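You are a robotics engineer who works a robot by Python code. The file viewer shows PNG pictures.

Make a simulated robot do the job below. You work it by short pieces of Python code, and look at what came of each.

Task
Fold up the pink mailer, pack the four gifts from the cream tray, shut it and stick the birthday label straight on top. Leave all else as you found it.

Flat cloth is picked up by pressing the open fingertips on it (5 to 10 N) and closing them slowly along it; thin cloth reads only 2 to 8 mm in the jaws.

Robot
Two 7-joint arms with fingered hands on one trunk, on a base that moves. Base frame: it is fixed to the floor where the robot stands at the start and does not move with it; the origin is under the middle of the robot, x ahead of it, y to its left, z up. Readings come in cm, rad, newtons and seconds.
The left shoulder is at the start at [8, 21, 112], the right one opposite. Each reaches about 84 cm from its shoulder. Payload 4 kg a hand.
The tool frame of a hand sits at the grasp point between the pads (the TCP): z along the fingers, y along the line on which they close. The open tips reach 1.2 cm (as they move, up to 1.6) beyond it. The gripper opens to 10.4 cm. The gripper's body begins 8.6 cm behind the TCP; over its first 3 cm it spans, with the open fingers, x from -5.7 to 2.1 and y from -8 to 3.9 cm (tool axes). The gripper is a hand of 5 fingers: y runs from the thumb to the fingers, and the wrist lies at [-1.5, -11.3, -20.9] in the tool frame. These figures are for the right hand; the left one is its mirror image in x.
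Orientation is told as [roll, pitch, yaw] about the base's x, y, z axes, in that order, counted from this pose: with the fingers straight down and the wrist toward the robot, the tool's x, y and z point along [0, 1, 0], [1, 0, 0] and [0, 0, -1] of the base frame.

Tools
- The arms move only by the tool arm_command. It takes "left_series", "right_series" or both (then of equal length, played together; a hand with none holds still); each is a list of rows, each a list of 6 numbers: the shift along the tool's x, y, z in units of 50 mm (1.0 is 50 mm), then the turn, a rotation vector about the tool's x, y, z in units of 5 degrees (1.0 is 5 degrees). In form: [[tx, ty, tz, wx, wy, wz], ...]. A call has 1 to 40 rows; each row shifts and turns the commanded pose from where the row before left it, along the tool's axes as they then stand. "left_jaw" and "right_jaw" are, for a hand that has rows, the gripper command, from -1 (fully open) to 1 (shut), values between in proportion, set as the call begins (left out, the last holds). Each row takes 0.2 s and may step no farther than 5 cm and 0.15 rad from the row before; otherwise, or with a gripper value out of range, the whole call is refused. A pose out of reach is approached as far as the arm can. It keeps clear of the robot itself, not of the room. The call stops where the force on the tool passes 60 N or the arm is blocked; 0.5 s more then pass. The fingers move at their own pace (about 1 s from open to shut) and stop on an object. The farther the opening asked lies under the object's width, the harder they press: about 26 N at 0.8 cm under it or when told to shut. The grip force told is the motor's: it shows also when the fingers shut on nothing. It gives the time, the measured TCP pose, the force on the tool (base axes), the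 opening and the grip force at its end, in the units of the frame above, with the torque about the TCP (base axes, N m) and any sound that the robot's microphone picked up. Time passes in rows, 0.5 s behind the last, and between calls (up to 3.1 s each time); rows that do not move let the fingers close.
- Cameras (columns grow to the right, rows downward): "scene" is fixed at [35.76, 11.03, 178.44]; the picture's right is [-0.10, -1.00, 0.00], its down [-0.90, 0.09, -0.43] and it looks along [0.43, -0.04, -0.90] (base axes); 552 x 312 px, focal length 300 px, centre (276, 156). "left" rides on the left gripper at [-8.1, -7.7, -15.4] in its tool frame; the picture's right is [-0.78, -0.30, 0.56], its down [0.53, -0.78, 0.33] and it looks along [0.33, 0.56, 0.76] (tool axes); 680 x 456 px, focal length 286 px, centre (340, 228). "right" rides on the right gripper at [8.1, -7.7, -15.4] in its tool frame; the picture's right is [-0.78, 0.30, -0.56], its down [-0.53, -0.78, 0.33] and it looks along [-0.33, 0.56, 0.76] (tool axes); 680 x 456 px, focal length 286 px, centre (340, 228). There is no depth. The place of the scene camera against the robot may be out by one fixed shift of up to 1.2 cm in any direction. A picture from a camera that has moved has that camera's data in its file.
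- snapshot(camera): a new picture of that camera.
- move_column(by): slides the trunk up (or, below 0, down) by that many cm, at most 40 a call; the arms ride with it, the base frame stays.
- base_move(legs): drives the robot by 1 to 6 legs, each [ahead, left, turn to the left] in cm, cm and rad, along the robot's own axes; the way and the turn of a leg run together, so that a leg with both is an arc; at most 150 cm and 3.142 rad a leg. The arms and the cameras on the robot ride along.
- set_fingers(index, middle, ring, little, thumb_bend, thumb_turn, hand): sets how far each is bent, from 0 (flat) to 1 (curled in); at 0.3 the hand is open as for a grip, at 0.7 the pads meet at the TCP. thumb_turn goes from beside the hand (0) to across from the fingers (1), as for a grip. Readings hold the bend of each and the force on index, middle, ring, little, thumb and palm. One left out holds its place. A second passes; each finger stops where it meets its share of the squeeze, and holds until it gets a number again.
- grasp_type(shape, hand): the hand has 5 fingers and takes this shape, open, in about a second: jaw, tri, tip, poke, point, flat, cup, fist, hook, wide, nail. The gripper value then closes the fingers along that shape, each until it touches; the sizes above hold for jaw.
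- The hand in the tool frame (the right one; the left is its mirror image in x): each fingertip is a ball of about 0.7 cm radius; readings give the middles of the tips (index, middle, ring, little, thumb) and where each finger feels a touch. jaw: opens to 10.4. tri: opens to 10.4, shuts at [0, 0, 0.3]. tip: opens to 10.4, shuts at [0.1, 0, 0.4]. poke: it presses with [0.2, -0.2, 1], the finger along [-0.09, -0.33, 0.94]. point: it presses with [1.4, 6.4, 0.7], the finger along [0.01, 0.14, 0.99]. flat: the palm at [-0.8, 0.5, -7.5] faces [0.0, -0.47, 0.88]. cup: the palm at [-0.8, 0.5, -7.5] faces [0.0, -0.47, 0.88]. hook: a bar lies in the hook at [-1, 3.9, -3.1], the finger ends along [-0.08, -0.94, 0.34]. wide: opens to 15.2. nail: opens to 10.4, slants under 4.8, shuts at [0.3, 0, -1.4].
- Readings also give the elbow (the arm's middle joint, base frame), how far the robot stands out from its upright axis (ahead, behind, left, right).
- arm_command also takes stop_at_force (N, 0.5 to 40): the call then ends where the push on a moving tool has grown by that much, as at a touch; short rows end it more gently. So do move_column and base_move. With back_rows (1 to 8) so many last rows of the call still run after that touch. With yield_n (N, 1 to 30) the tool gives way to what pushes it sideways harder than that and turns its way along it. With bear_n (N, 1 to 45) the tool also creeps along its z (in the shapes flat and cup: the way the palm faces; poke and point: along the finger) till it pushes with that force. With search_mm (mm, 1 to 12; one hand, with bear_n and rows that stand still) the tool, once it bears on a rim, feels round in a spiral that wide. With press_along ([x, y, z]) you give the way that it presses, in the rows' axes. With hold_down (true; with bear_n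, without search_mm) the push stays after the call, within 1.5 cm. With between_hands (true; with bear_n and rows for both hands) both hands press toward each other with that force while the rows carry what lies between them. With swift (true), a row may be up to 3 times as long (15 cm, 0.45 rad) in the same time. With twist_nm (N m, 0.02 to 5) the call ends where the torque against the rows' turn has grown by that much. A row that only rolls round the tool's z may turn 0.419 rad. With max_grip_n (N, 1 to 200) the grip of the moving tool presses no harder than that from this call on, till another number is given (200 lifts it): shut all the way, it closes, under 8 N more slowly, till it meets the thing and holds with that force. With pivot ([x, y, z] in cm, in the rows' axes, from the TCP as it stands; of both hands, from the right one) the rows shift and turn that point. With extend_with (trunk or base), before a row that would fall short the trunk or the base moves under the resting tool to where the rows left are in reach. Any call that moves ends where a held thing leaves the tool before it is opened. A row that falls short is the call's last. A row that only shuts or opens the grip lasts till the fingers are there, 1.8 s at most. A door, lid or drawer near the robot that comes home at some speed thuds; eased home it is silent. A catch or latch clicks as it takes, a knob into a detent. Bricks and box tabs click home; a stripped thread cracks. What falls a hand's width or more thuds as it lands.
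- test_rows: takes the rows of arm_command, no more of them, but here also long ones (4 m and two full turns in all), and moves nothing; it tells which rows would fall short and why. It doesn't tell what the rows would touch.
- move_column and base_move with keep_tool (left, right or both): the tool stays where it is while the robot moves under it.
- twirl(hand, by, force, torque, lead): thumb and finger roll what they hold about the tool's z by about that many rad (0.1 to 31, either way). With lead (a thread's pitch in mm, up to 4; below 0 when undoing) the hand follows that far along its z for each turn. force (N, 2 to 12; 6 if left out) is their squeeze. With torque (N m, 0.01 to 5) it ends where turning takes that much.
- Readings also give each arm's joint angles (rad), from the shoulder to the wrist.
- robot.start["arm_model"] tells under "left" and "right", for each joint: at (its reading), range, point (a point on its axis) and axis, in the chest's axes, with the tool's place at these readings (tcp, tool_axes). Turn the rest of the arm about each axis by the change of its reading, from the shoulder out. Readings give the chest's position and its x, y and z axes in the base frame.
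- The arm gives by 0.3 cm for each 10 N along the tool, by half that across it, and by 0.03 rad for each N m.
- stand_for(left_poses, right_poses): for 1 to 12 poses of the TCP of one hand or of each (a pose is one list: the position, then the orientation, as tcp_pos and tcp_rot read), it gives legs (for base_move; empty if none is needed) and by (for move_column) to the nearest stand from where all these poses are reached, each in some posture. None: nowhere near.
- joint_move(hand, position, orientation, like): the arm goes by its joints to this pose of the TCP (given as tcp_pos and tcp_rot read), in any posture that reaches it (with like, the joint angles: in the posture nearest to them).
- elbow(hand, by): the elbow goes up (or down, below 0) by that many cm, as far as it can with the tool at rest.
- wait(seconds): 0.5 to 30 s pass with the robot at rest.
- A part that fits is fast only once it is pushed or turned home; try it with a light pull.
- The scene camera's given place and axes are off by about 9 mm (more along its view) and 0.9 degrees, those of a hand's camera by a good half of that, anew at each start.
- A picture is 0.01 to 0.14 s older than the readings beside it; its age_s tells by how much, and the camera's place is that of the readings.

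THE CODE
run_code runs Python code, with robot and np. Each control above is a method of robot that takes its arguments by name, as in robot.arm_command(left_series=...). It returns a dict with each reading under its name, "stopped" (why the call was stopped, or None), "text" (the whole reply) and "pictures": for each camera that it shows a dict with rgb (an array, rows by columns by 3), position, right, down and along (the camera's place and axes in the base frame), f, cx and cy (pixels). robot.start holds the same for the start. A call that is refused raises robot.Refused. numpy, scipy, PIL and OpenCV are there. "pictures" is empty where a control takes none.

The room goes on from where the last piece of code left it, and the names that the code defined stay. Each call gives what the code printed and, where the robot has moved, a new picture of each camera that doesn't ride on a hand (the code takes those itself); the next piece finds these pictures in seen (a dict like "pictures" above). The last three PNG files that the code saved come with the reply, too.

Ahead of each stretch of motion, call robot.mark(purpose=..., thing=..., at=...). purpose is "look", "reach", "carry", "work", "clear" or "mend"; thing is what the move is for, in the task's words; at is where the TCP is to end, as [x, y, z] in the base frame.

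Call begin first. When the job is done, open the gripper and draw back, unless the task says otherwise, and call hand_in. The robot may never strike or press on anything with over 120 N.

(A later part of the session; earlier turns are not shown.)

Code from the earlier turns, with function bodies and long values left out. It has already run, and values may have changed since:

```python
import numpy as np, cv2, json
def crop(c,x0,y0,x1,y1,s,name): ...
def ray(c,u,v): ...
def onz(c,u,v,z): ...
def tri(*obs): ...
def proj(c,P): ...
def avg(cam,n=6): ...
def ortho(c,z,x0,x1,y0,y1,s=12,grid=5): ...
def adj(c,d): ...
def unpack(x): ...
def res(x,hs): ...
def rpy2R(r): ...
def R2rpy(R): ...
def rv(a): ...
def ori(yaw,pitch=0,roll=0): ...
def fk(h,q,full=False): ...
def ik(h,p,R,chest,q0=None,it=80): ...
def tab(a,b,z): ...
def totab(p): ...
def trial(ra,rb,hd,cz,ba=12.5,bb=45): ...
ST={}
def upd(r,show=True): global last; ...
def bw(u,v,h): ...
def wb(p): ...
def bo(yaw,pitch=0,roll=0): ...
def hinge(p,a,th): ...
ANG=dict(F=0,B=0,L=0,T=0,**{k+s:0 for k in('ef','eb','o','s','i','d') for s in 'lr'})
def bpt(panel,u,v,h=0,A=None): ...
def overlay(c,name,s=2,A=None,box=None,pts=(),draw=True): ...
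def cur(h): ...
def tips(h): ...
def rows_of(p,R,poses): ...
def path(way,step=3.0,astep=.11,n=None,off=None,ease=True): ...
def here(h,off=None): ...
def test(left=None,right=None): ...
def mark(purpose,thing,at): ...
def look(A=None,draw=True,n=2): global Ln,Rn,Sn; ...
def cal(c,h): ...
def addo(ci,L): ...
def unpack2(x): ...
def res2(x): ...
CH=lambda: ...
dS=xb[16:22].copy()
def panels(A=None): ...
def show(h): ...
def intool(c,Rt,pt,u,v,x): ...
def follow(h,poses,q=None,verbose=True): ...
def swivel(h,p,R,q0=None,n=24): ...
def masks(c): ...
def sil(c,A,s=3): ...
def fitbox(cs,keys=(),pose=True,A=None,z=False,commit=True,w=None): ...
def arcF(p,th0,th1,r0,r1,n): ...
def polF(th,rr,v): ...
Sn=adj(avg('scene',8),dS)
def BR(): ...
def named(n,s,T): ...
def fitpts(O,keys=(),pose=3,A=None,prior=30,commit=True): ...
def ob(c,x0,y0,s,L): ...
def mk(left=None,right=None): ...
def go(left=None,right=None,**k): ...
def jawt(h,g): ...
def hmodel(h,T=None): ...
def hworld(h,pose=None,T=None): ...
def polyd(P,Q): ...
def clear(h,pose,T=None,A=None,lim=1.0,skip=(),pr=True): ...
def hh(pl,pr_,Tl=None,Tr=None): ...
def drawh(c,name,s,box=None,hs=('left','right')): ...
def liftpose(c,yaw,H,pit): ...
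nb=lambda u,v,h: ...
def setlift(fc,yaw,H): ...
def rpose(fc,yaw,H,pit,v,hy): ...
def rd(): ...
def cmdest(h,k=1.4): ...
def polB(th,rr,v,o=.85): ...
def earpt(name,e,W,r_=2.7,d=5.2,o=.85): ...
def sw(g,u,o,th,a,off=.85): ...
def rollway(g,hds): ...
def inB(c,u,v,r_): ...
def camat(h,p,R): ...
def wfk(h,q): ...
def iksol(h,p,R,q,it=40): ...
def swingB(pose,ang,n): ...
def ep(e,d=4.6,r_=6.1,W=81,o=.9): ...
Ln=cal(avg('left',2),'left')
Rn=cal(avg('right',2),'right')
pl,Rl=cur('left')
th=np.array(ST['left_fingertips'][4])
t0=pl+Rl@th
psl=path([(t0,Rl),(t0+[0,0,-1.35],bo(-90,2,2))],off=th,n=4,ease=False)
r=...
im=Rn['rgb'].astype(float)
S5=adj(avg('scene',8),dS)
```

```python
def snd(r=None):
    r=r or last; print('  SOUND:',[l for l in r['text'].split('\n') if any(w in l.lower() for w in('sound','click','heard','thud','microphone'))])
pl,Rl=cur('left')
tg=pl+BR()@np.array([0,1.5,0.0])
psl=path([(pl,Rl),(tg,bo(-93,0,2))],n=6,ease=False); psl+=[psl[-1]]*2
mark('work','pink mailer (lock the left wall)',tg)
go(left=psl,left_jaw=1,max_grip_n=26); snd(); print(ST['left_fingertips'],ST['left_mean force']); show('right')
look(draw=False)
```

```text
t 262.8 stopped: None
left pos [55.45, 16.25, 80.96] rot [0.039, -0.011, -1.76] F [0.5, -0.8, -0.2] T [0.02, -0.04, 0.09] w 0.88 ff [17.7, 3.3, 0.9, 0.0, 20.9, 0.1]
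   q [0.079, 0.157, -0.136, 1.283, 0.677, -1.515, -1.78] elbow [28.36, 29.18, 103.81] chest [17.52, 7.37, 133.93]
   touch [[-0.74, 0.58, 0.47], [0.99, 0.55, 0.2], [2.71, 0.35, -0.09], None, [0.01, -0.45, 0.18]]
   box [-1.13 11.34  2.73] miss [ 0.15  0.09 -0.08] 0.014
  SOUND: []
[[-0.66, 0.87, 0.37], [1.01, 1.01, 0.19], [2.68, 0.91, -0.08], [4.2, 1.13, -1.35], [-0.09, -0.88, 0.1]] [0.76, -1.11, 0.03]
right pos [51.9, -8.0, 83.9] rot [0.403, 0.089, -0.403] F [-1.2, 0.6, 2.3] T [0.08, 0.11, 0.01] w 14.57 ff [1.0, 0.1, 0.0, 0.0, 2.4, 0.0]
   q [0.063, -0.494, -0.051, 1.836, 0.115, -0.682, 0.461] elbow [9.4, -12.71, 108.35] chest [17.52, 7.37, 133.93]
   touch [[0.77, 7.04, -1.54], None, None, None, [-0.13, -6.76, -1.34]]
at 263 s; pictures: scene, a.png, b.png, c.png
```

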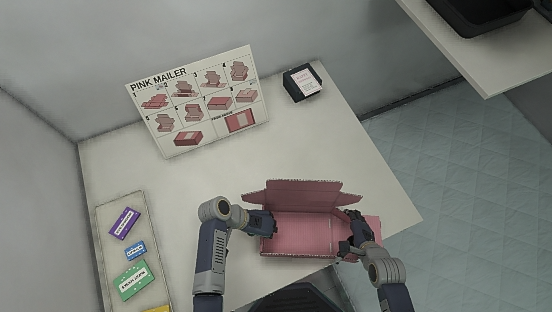

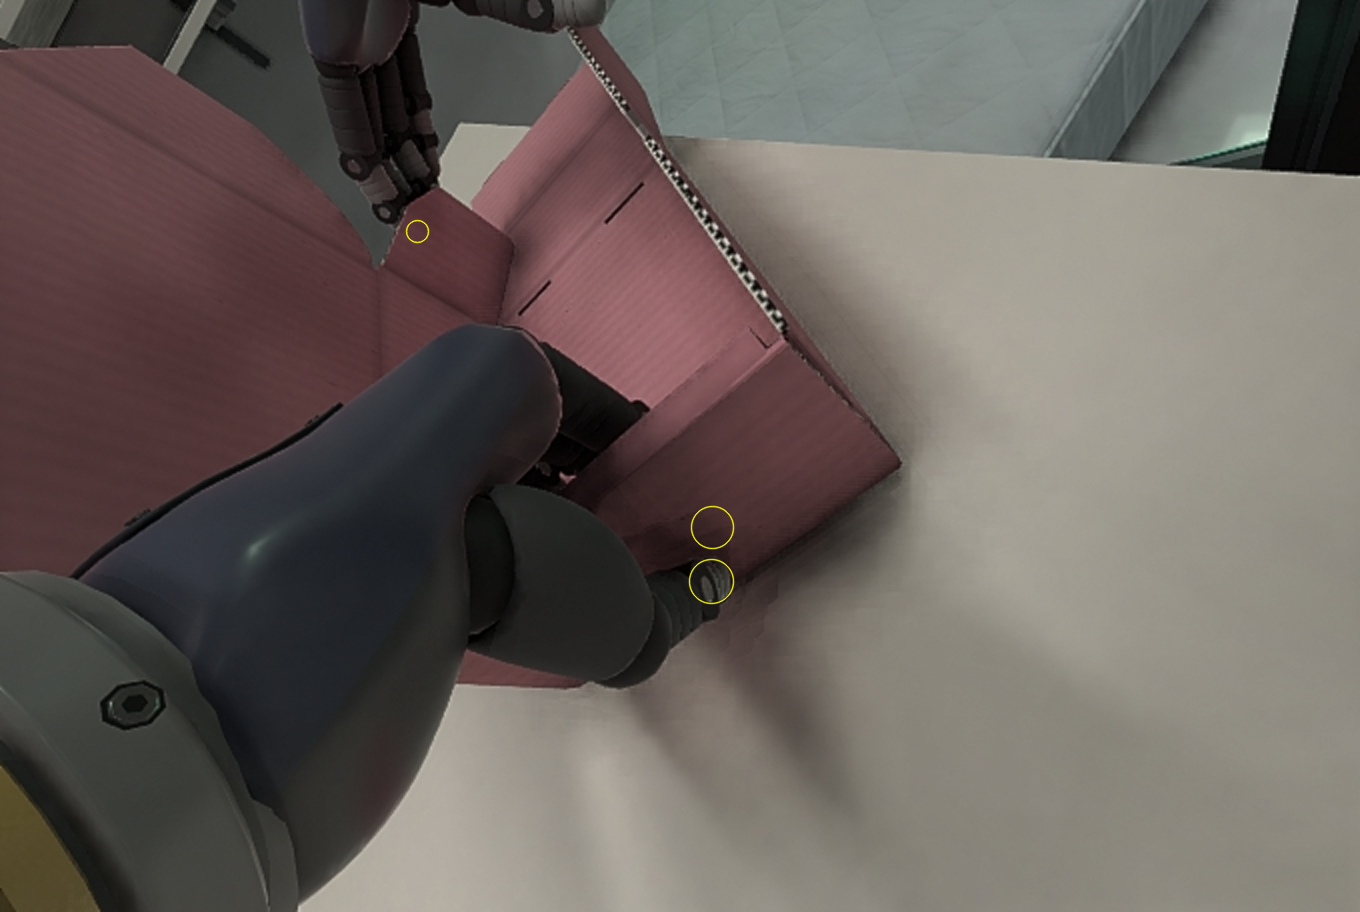

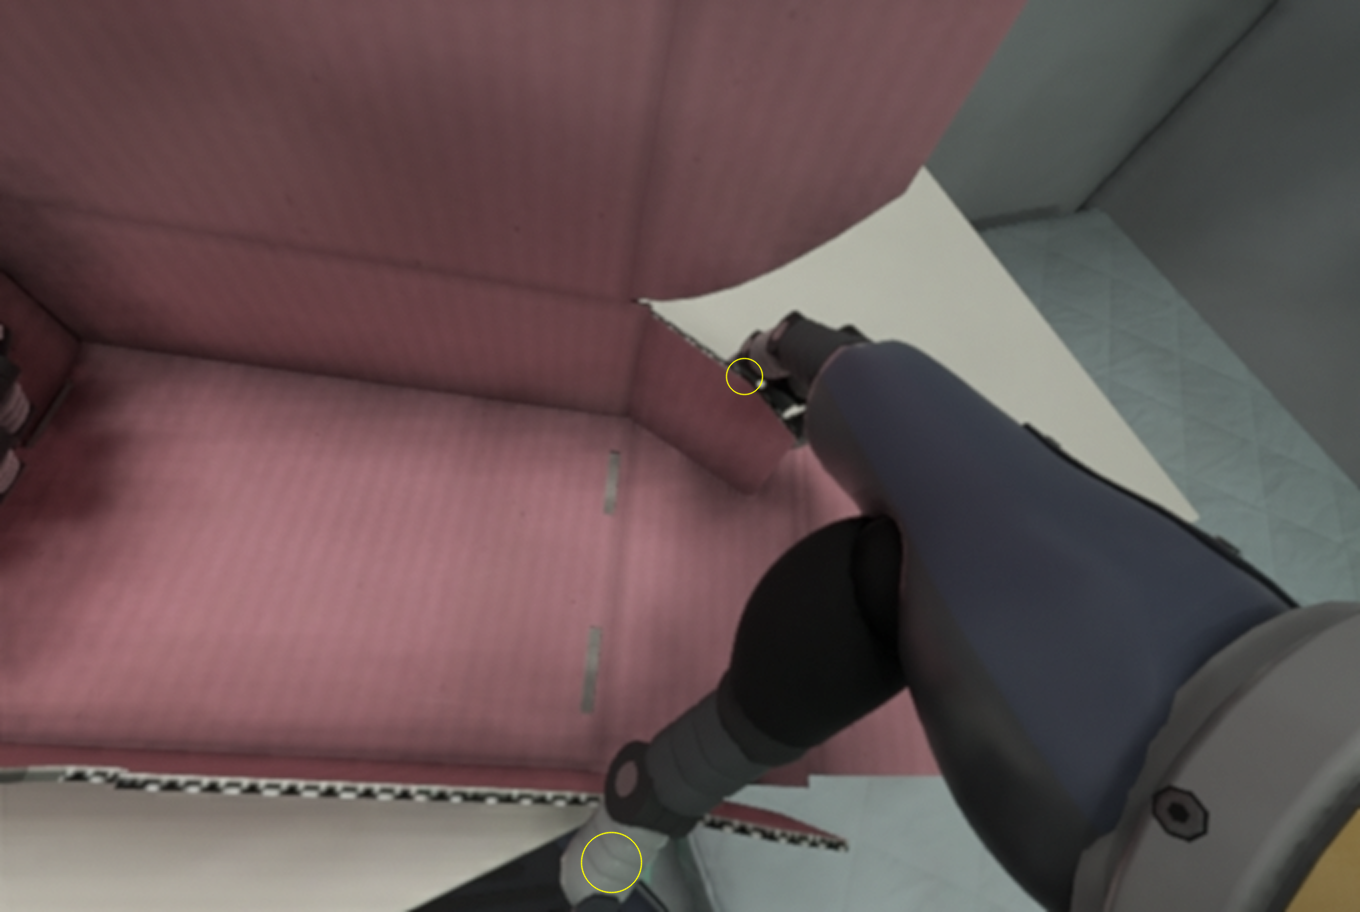

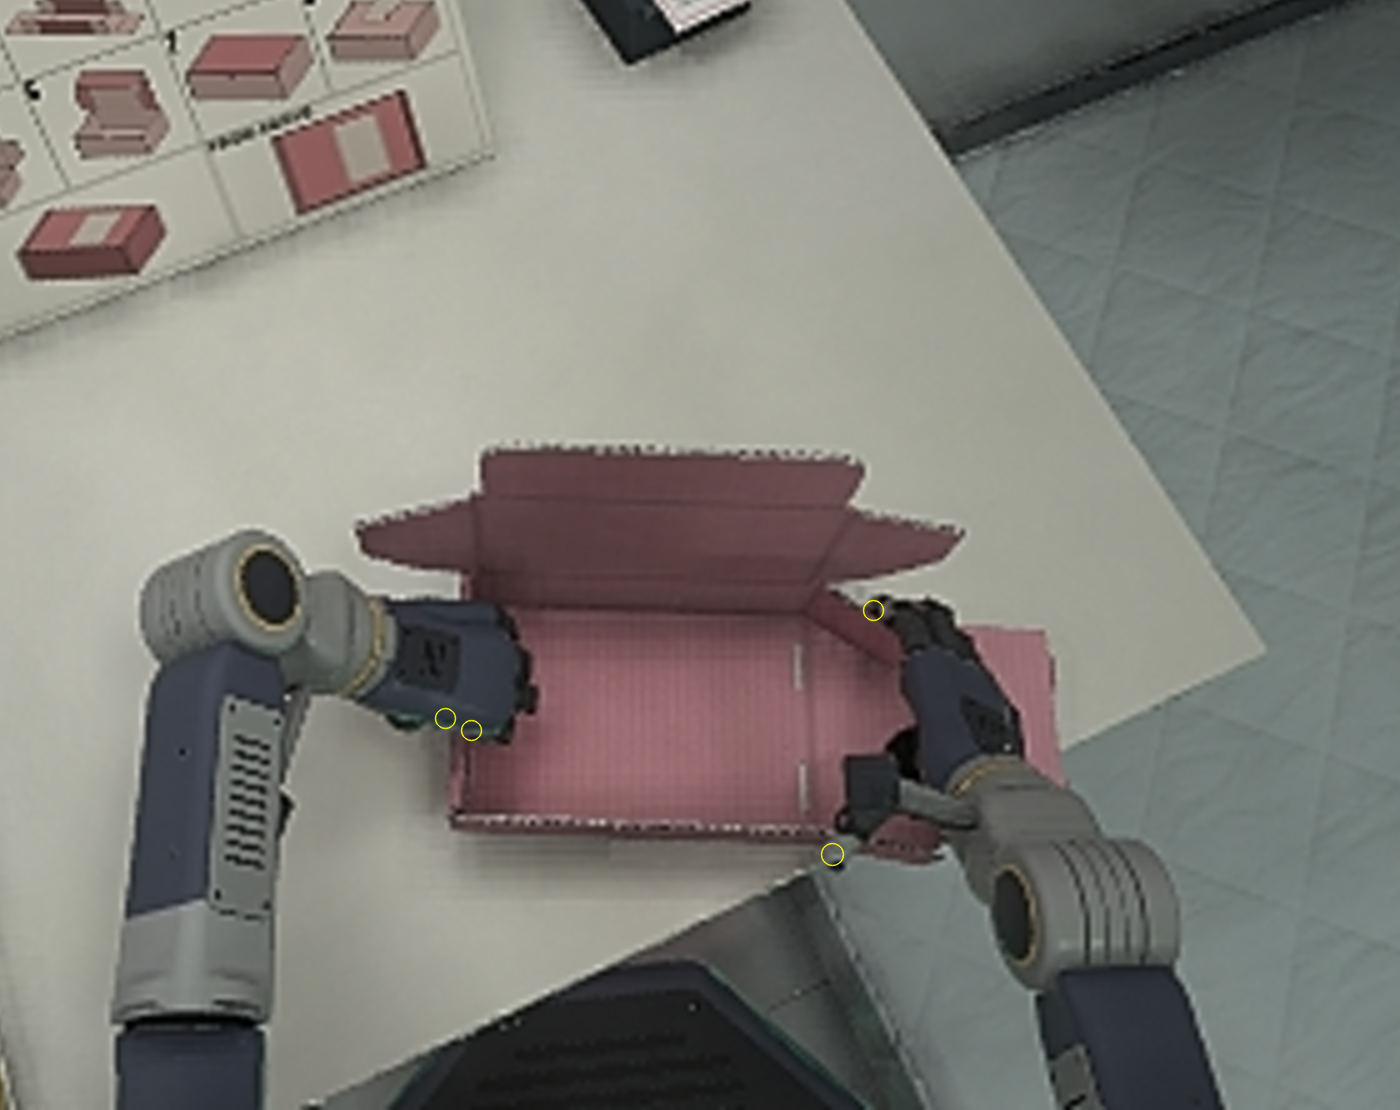

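```python
pl,Rl=cur('left')
psl=path([(pl,Rl),(pl,bo(-93,9,2))],n=6,ease=False); psl=[(pl,Rl)]*3+psl+[psl[-1]]*2
go(left=psl,bear_n=14,hold_down=True); snd(); print(ST['left_fingertips'],ST['left_mean force']); print([k for k in last if k not in('pictures',) and 'left' not in k and 'right' not in k])
look(draw=False)
```

```text
t 265.5 stopped: None
left pos [55.37, 15.9, 80.47] rot [0.039, 0.151, -1.763] F [-0.7, -1.0, 13.1] T [-0.04, 0.04, 0.13] w 0.89 ff [20.5, 2.0, 0.4, 0.0, 22.0, 0.0]
   q [0.019, 0.154, -0.194, 1.321, 0.531, -1.466, -1.658] elbow [28.16, 28.8, 103.92] chest [17.38, 7.65, 133.77]
   touch [[-0.63, 0.33, 0.37], [1.0, 0.13, 0.2], [2.69, 0.1, 0.05], None, [0.1, -0.63, 0.16]]
   box [-1.16 10.98  2.24] miss [-0.08 -0.35 -0.49] 0.008
  SOUND: []
[[-0.56, 0.8, 0.27], [0.99, 0.74, 0.06], [2.69, 0.67, -0.06], [4.16, 0.82, -1.32], [-0.11, -1.14, 0.19]] [-1.14, -1.75, 13.0]
['stopped', 'text', 'time_s', 'robot x, y, heading', 'stands out', 'chest position', 'chest axes', 'stops so far']
at 266 s; pictures: scene, a.png, b.png, c.png
```

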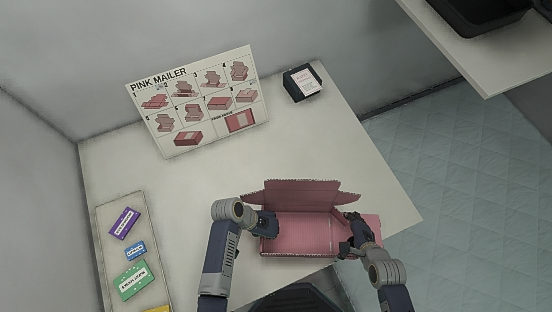

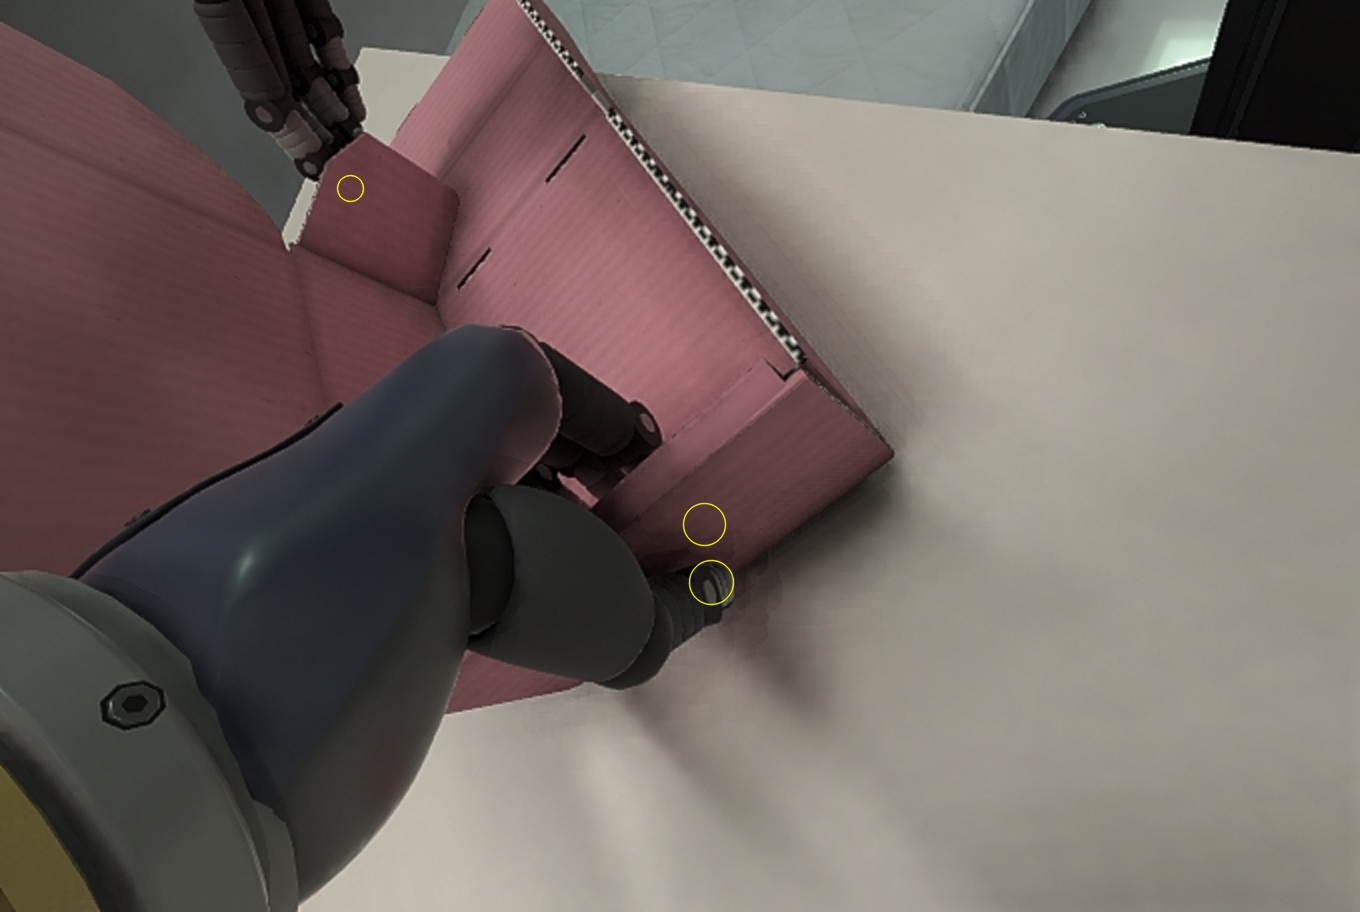

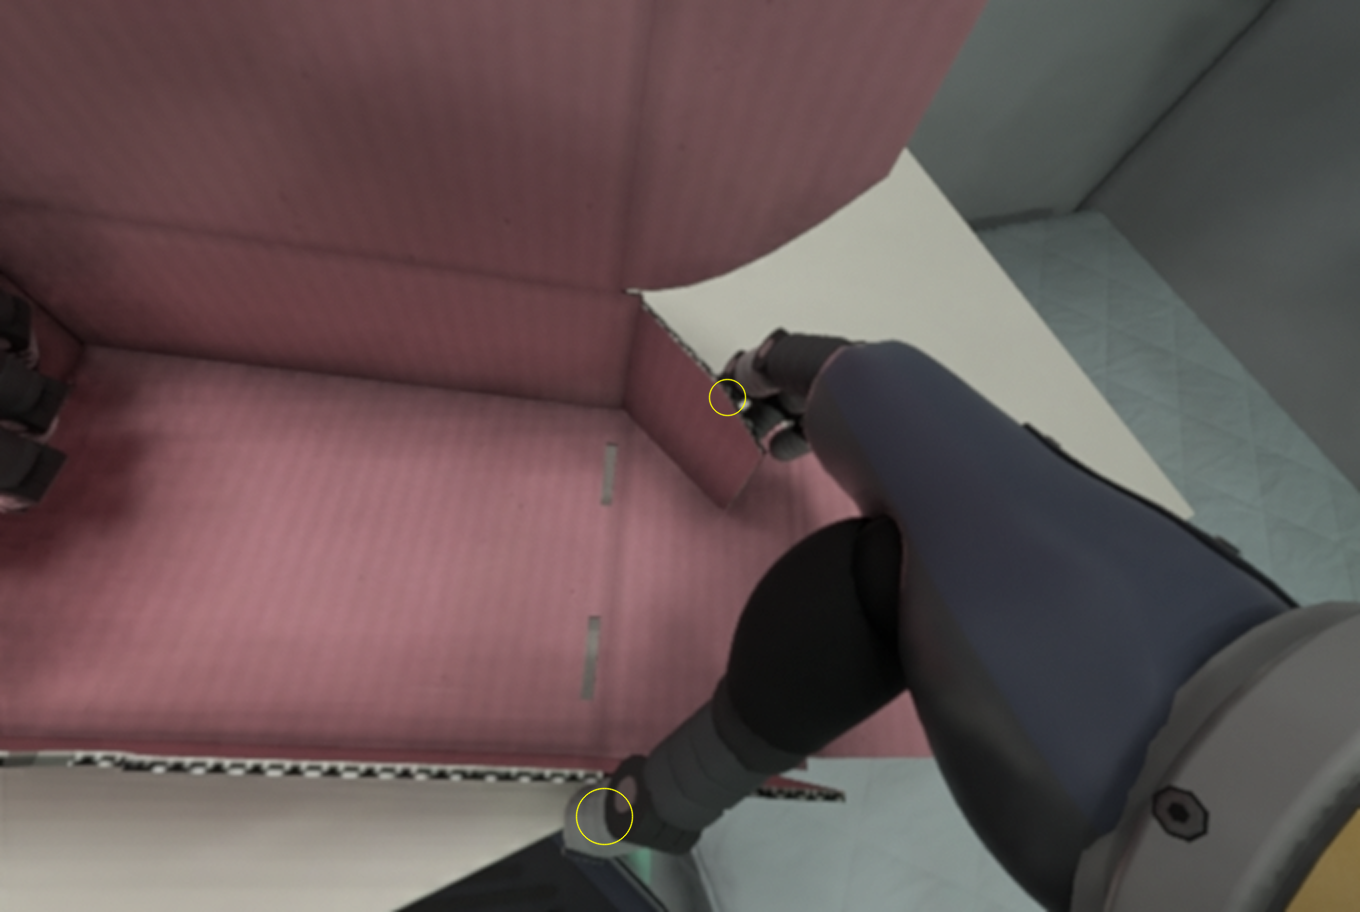

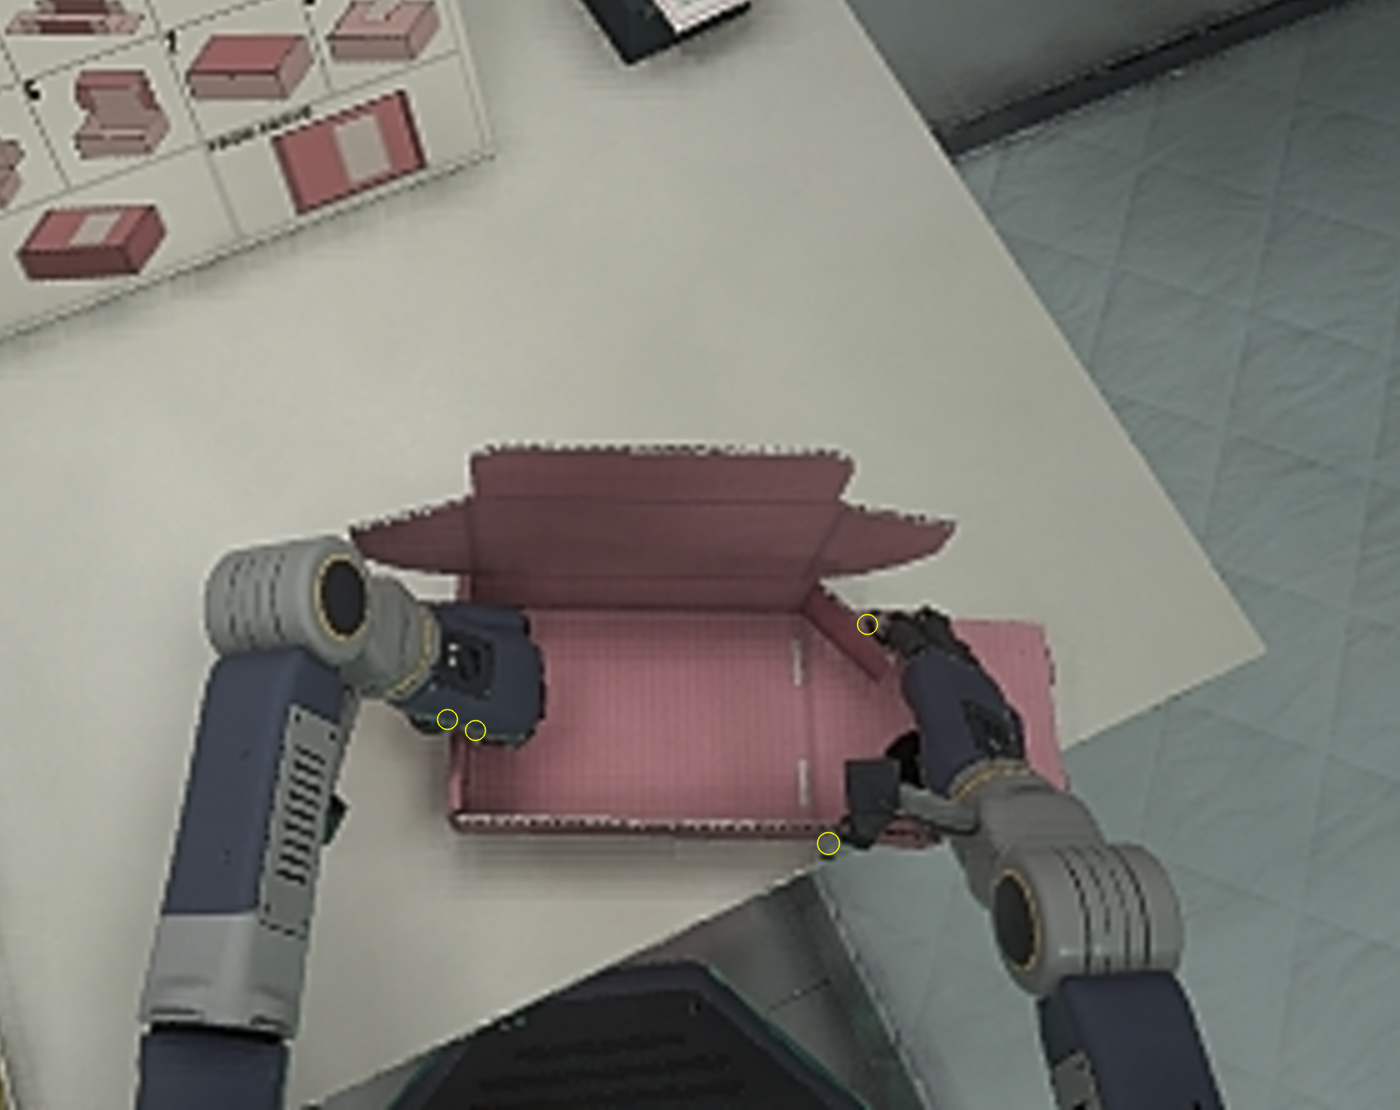

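```python
L6=cal(avg('left',6),'left'); R6=cal(avg('right',6),'right')
crop(L6,350,150,430,220,16,'a.png'); crop((np.clip(R6['rgb'].astype(float)*2.2,0,255)).astype(np.uint8),0,120,90,280,7,'b.png')
ANG.update(F=91,B=91,ol=90,sl=88,il=92,ebr=46,efr=-3)
O=ob(Sn,170,90,5,[('slb',-1,797,662),('slf',-1,802,782),('ib',-1,1045,625),('tuck',-1,842,497),('tuck',1,470,497),('fw',1,458,822)])
O+=ob(L6,0,0,2,[('slf',-1,566,158),('slb',-1,474,269),('fw',1,798,358),('sf',1,886,450)])
O+=ob(R6,0,0,2,[('slb',-1,610,474),('slf',-1,590,657),('notch',-1,628,291),('sb',-1,623,408)])
fitpts(O,('F','B'),pose=3)
overlay(L6,'c.png',16,box=(350,150,430,220))
print(wb(L6['position']))
```

```text
rms cm 0.19 c [55.01  4.72 78.23] yaw -0.111 tilt deg [0. 0.] {'F': '88+-2', 'B': '89+-1'}
  worst [('sb', -1, np.float64(0.42)), ('slf', -1, np.float64(0.34)), ('fw', 1, np.float64(0.34)), ('ib', -1, np.float64(0.33))]
[-8.57870279 17.21830412 18.36957552]
at 266 s; pictures: a.png, b.png, c.png
```

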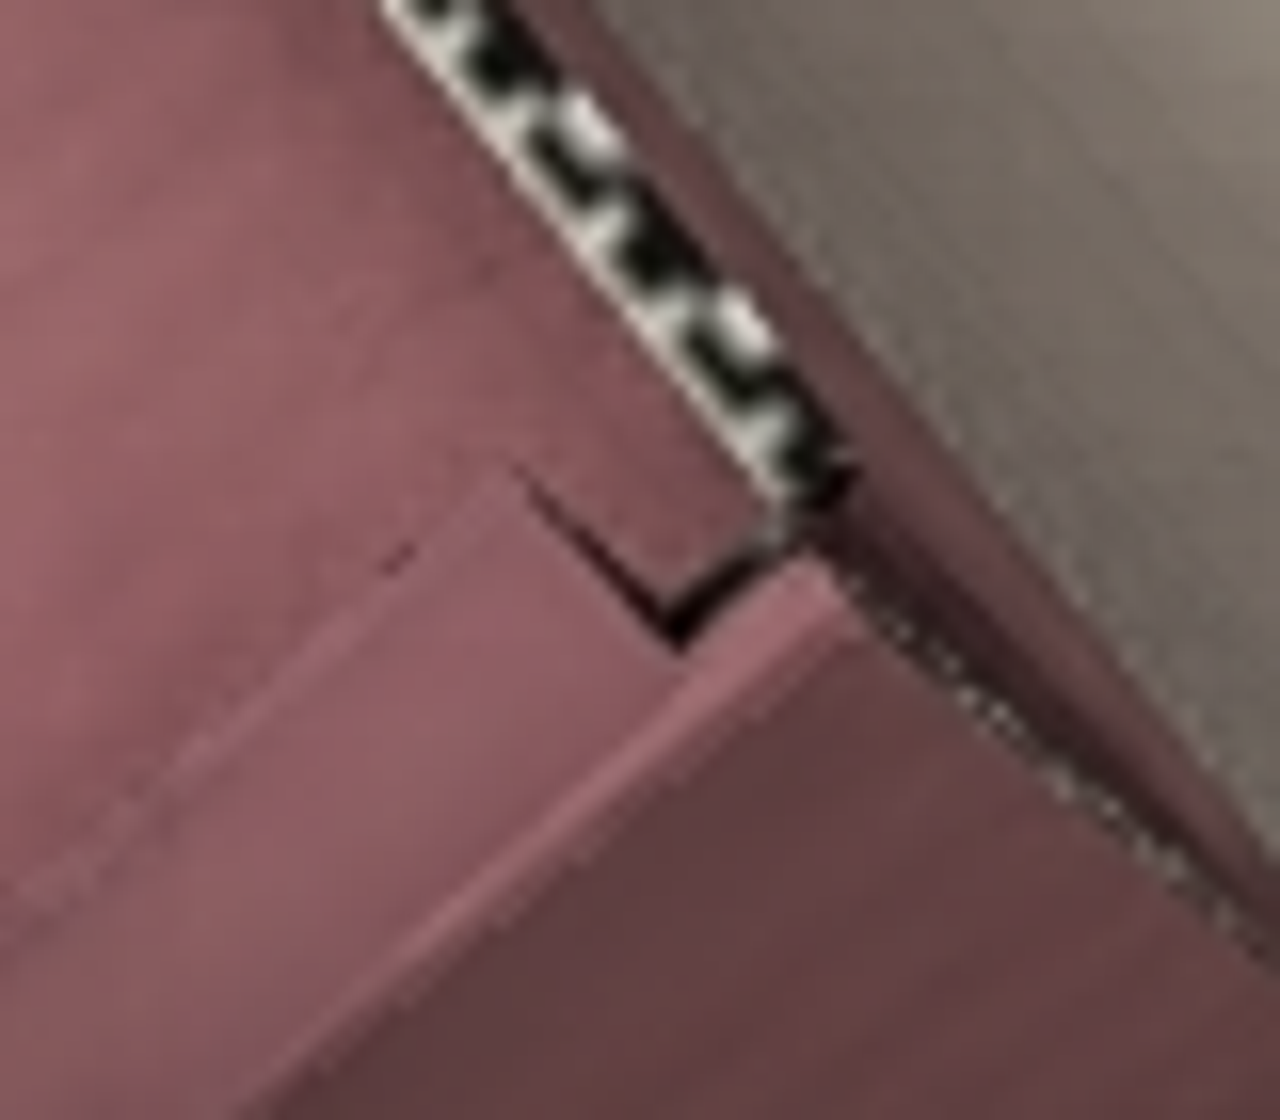

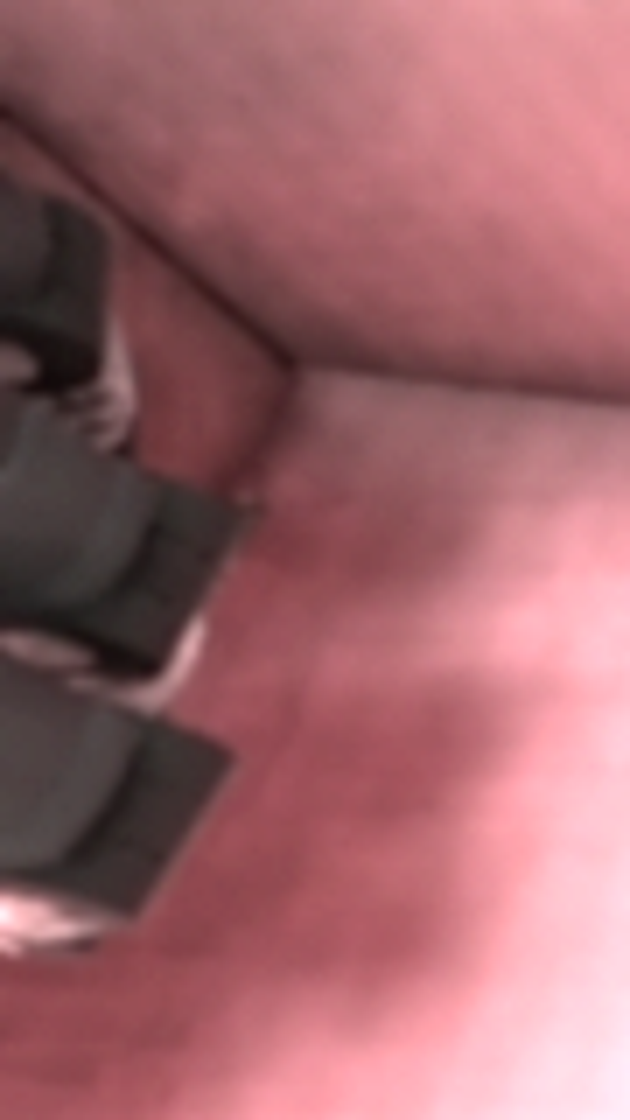

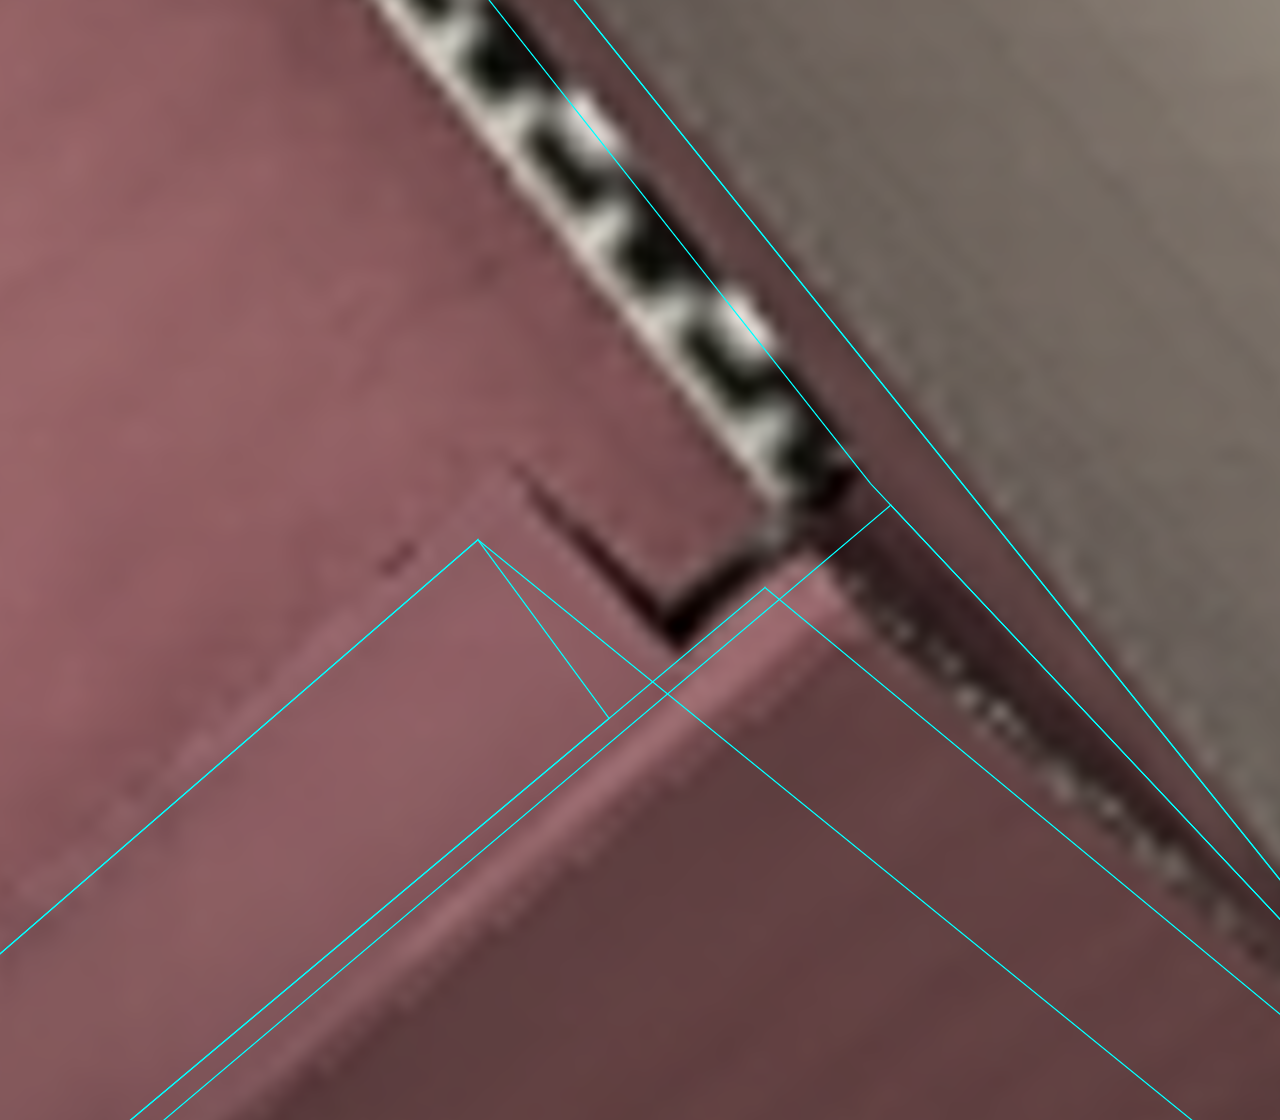

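```python
show('right'); print(ST['right_fingertips'],[wb(t).round(1) for t in tips('right')], wb(cur('right')[0]))
ANG.update(F=90,B=90)
p,R=cur('right')
A1=(bw(-1.3,-15.2,5.3),bo(-3,1,22)); A2=(bw(-0.5,-14.2,4.9),bo(0,0,20))
psA=path([(p,R),A1,A2],step=1.0,astep=.07); print(len(psA))
W=np.array(ST['right_fingertips'])
for x in psA: print([wb(x[0]+x[1]@W[i]).round(1) for i in(0,4)],clear('right',x,W,lim=.6,pr=False,skip=('ebr','efr')))
follow('right',psA+path([A2,(bw(-.3,-4.5,4.7),bo(0,0,14)),(bw(-2,-3,12),bo(5,-10,10))]))
```

```text
right pos [51.75, -7.97, 83.97] rot [0.404, 0.084, -0.405] F [-2.6, 1.1, 2.5] T [0.0, 0.04, -0.04] w 12.84 ff [1.5, 0.1, 0.0, 0.0, 4.7, 0.0]
   q [0.065, -0.497, -0.052, 1.836, 0.112, -0.679, 0.464] elbow [9.18, -12.78, 108.3] chest [17.38, 7.65, 133.77]
   touch [[0.86, 6.39, -0.3], None, None, None, [0.03, -6.28, -1.31]]
[[0.66, 6.92, -0.51], [-1.06, 6.83, -0.25], [-2.66, 6.62, -0.43], [-4.35, 6.37, -2.52], [0.08, -7.07, -0.63]] [array([  4.9, -14.6,   5.9]), array([  4.4, -16. ,   5. ]), array([  3.7, -17.4,   4.5]), array([  2.8, -19.6,   5.8]), array([ -8.6, -11.1,   6.9])] [ -1.83009681 -12.97591701   5.74      ]
7
[array([  5.1, -15.1,   5.9]), array([ -8.6, -12. ,   6.9])] [('F', 'ttip', np.float64(0.5))]
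[array([  5.2, -15.5,   6. ]), array([ -8.5, -13.1,   6.7])] []
[array([  5.4, -15.6,   6. ]), array([ -8.5, -14. ,   6.5])] []
[array([  5.5, -15.4,   5.9]), array([ -8.4, -14.6,   6.2])] []
[array([  5.7, -15.1,   5.9]), array([ -8.3, -15. ,   6. ])] []
[array([  6.1, -14.4,   5.7]), array([ -7.9, -14.7,   5.7])] []
[array([  6.4, -13.8,   5.6]), array([ -7.6, -14.3,   5.5])] []
right min margin 0.62 joint 4 at row 14; maxerr 0.0 end q [-0.08 -0.45 -0.39  1.95 -0.47 -0.74  0.65] elbow [ 11. -15. 108.] elbow zmin 106 bmax 36
at 266 s; pictures: none, as the robot has not moved
```

```python
A1=(bw(-1.4,-15.0,5.75),bo(-2,3.5,22))
mark('work','pink mailer (fold both right ears in)',bw(-.3,-4.5,4.7))
go(right=path([cur('right'),A1],n=4,ease=False))
A2=(bw(-0.2,-13.7,5.4),bo(0,0,20))
ps=path([cur('right'),A2],n=8,ease=False)
go(right=ps,right_jaw=0.45,max_grip_n=18); print(ST['right_fingertips']); show('left')
ANG.update(ebr=70,efr=70)
look()
```

```text
t 267.6 stopped: None
right pos [52.11, -10.17, 83.9] rot [0.386, 0.063, -0.152] F [-0.7, -1.1, 0.8] T [0.05, 0.06, -0.02] w 13.16 ff [0.4, 0.0, 0.1, 0.0, 1.2, 0.1]
   q [-0.162, -0.44, 0.251, 1.794, 0.497, -0.771, 0.007] elbow [11.11, -15.1, 107.57] chest [17.47, 7.49, 133.71]
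   touch [[0.89, 6.67, -1.1], None, None, None, [-0.06, -6.44, -1.31]]
   box [ -1.23 -15.12   5.67] miss [ 0.16 -0.14 -0.08] 0.007
t 269.7 stopped: None
right pos [53.32, -8.85, 83.56] rot [0.347, -0.008, -0.109] F [-1.4, -1.5, -0.2] T [-0.05, 0.01, -0.05] w 3.69 ff [1.1, 0.1, 0.1, 0.0, 0.8, 0.1]
   q [-0.171, -0.433, 0.194, 1.775, 0.435, -0.681, 0.005] elbow [11.47, -15.47, 107.31] chest [17.5, 7.47, 133.7]
   touch [[1.03, 2.35, 0.46], None, None, None, [0.65, -1.01, 0.3]]
   box [ -0.17 -13.68   5.33] miss [ 0.03  0.02 -0.07] 0.009
[[0.55, 2.42, 0.33], [-1.12, 2.7, 0.31], [-2.74, 3.52, 0.05], [-4.35, 3.74, -1.18], [-0.09, -1.27, -0.06]]
left pos [55.52, 15.94, 80.33] rot [0.035, 0.148, -1.761] F [-2.2, -1.6, 13.6] T [0.01, -0.02, 0.11] w 0.77 ff [20.8, 0.6, 0.8, 0.0, 20.3, 0.0]
   q [0.019, 0.152, -0.194, 1.319, 0.529, -1.464, -1.658] elbow [28.16, 28.8, 103.92] chest [17.5, 7.47, 133.7]
   touch [[-0.63, 0.21, 0.38], [1.03, 0.1, 0.17], [2.7, -0.15, -0.11], None, [0.0, -0.74, 0.22]]
at 270 s; pictures: scene, a.png, b.png, c.png
```

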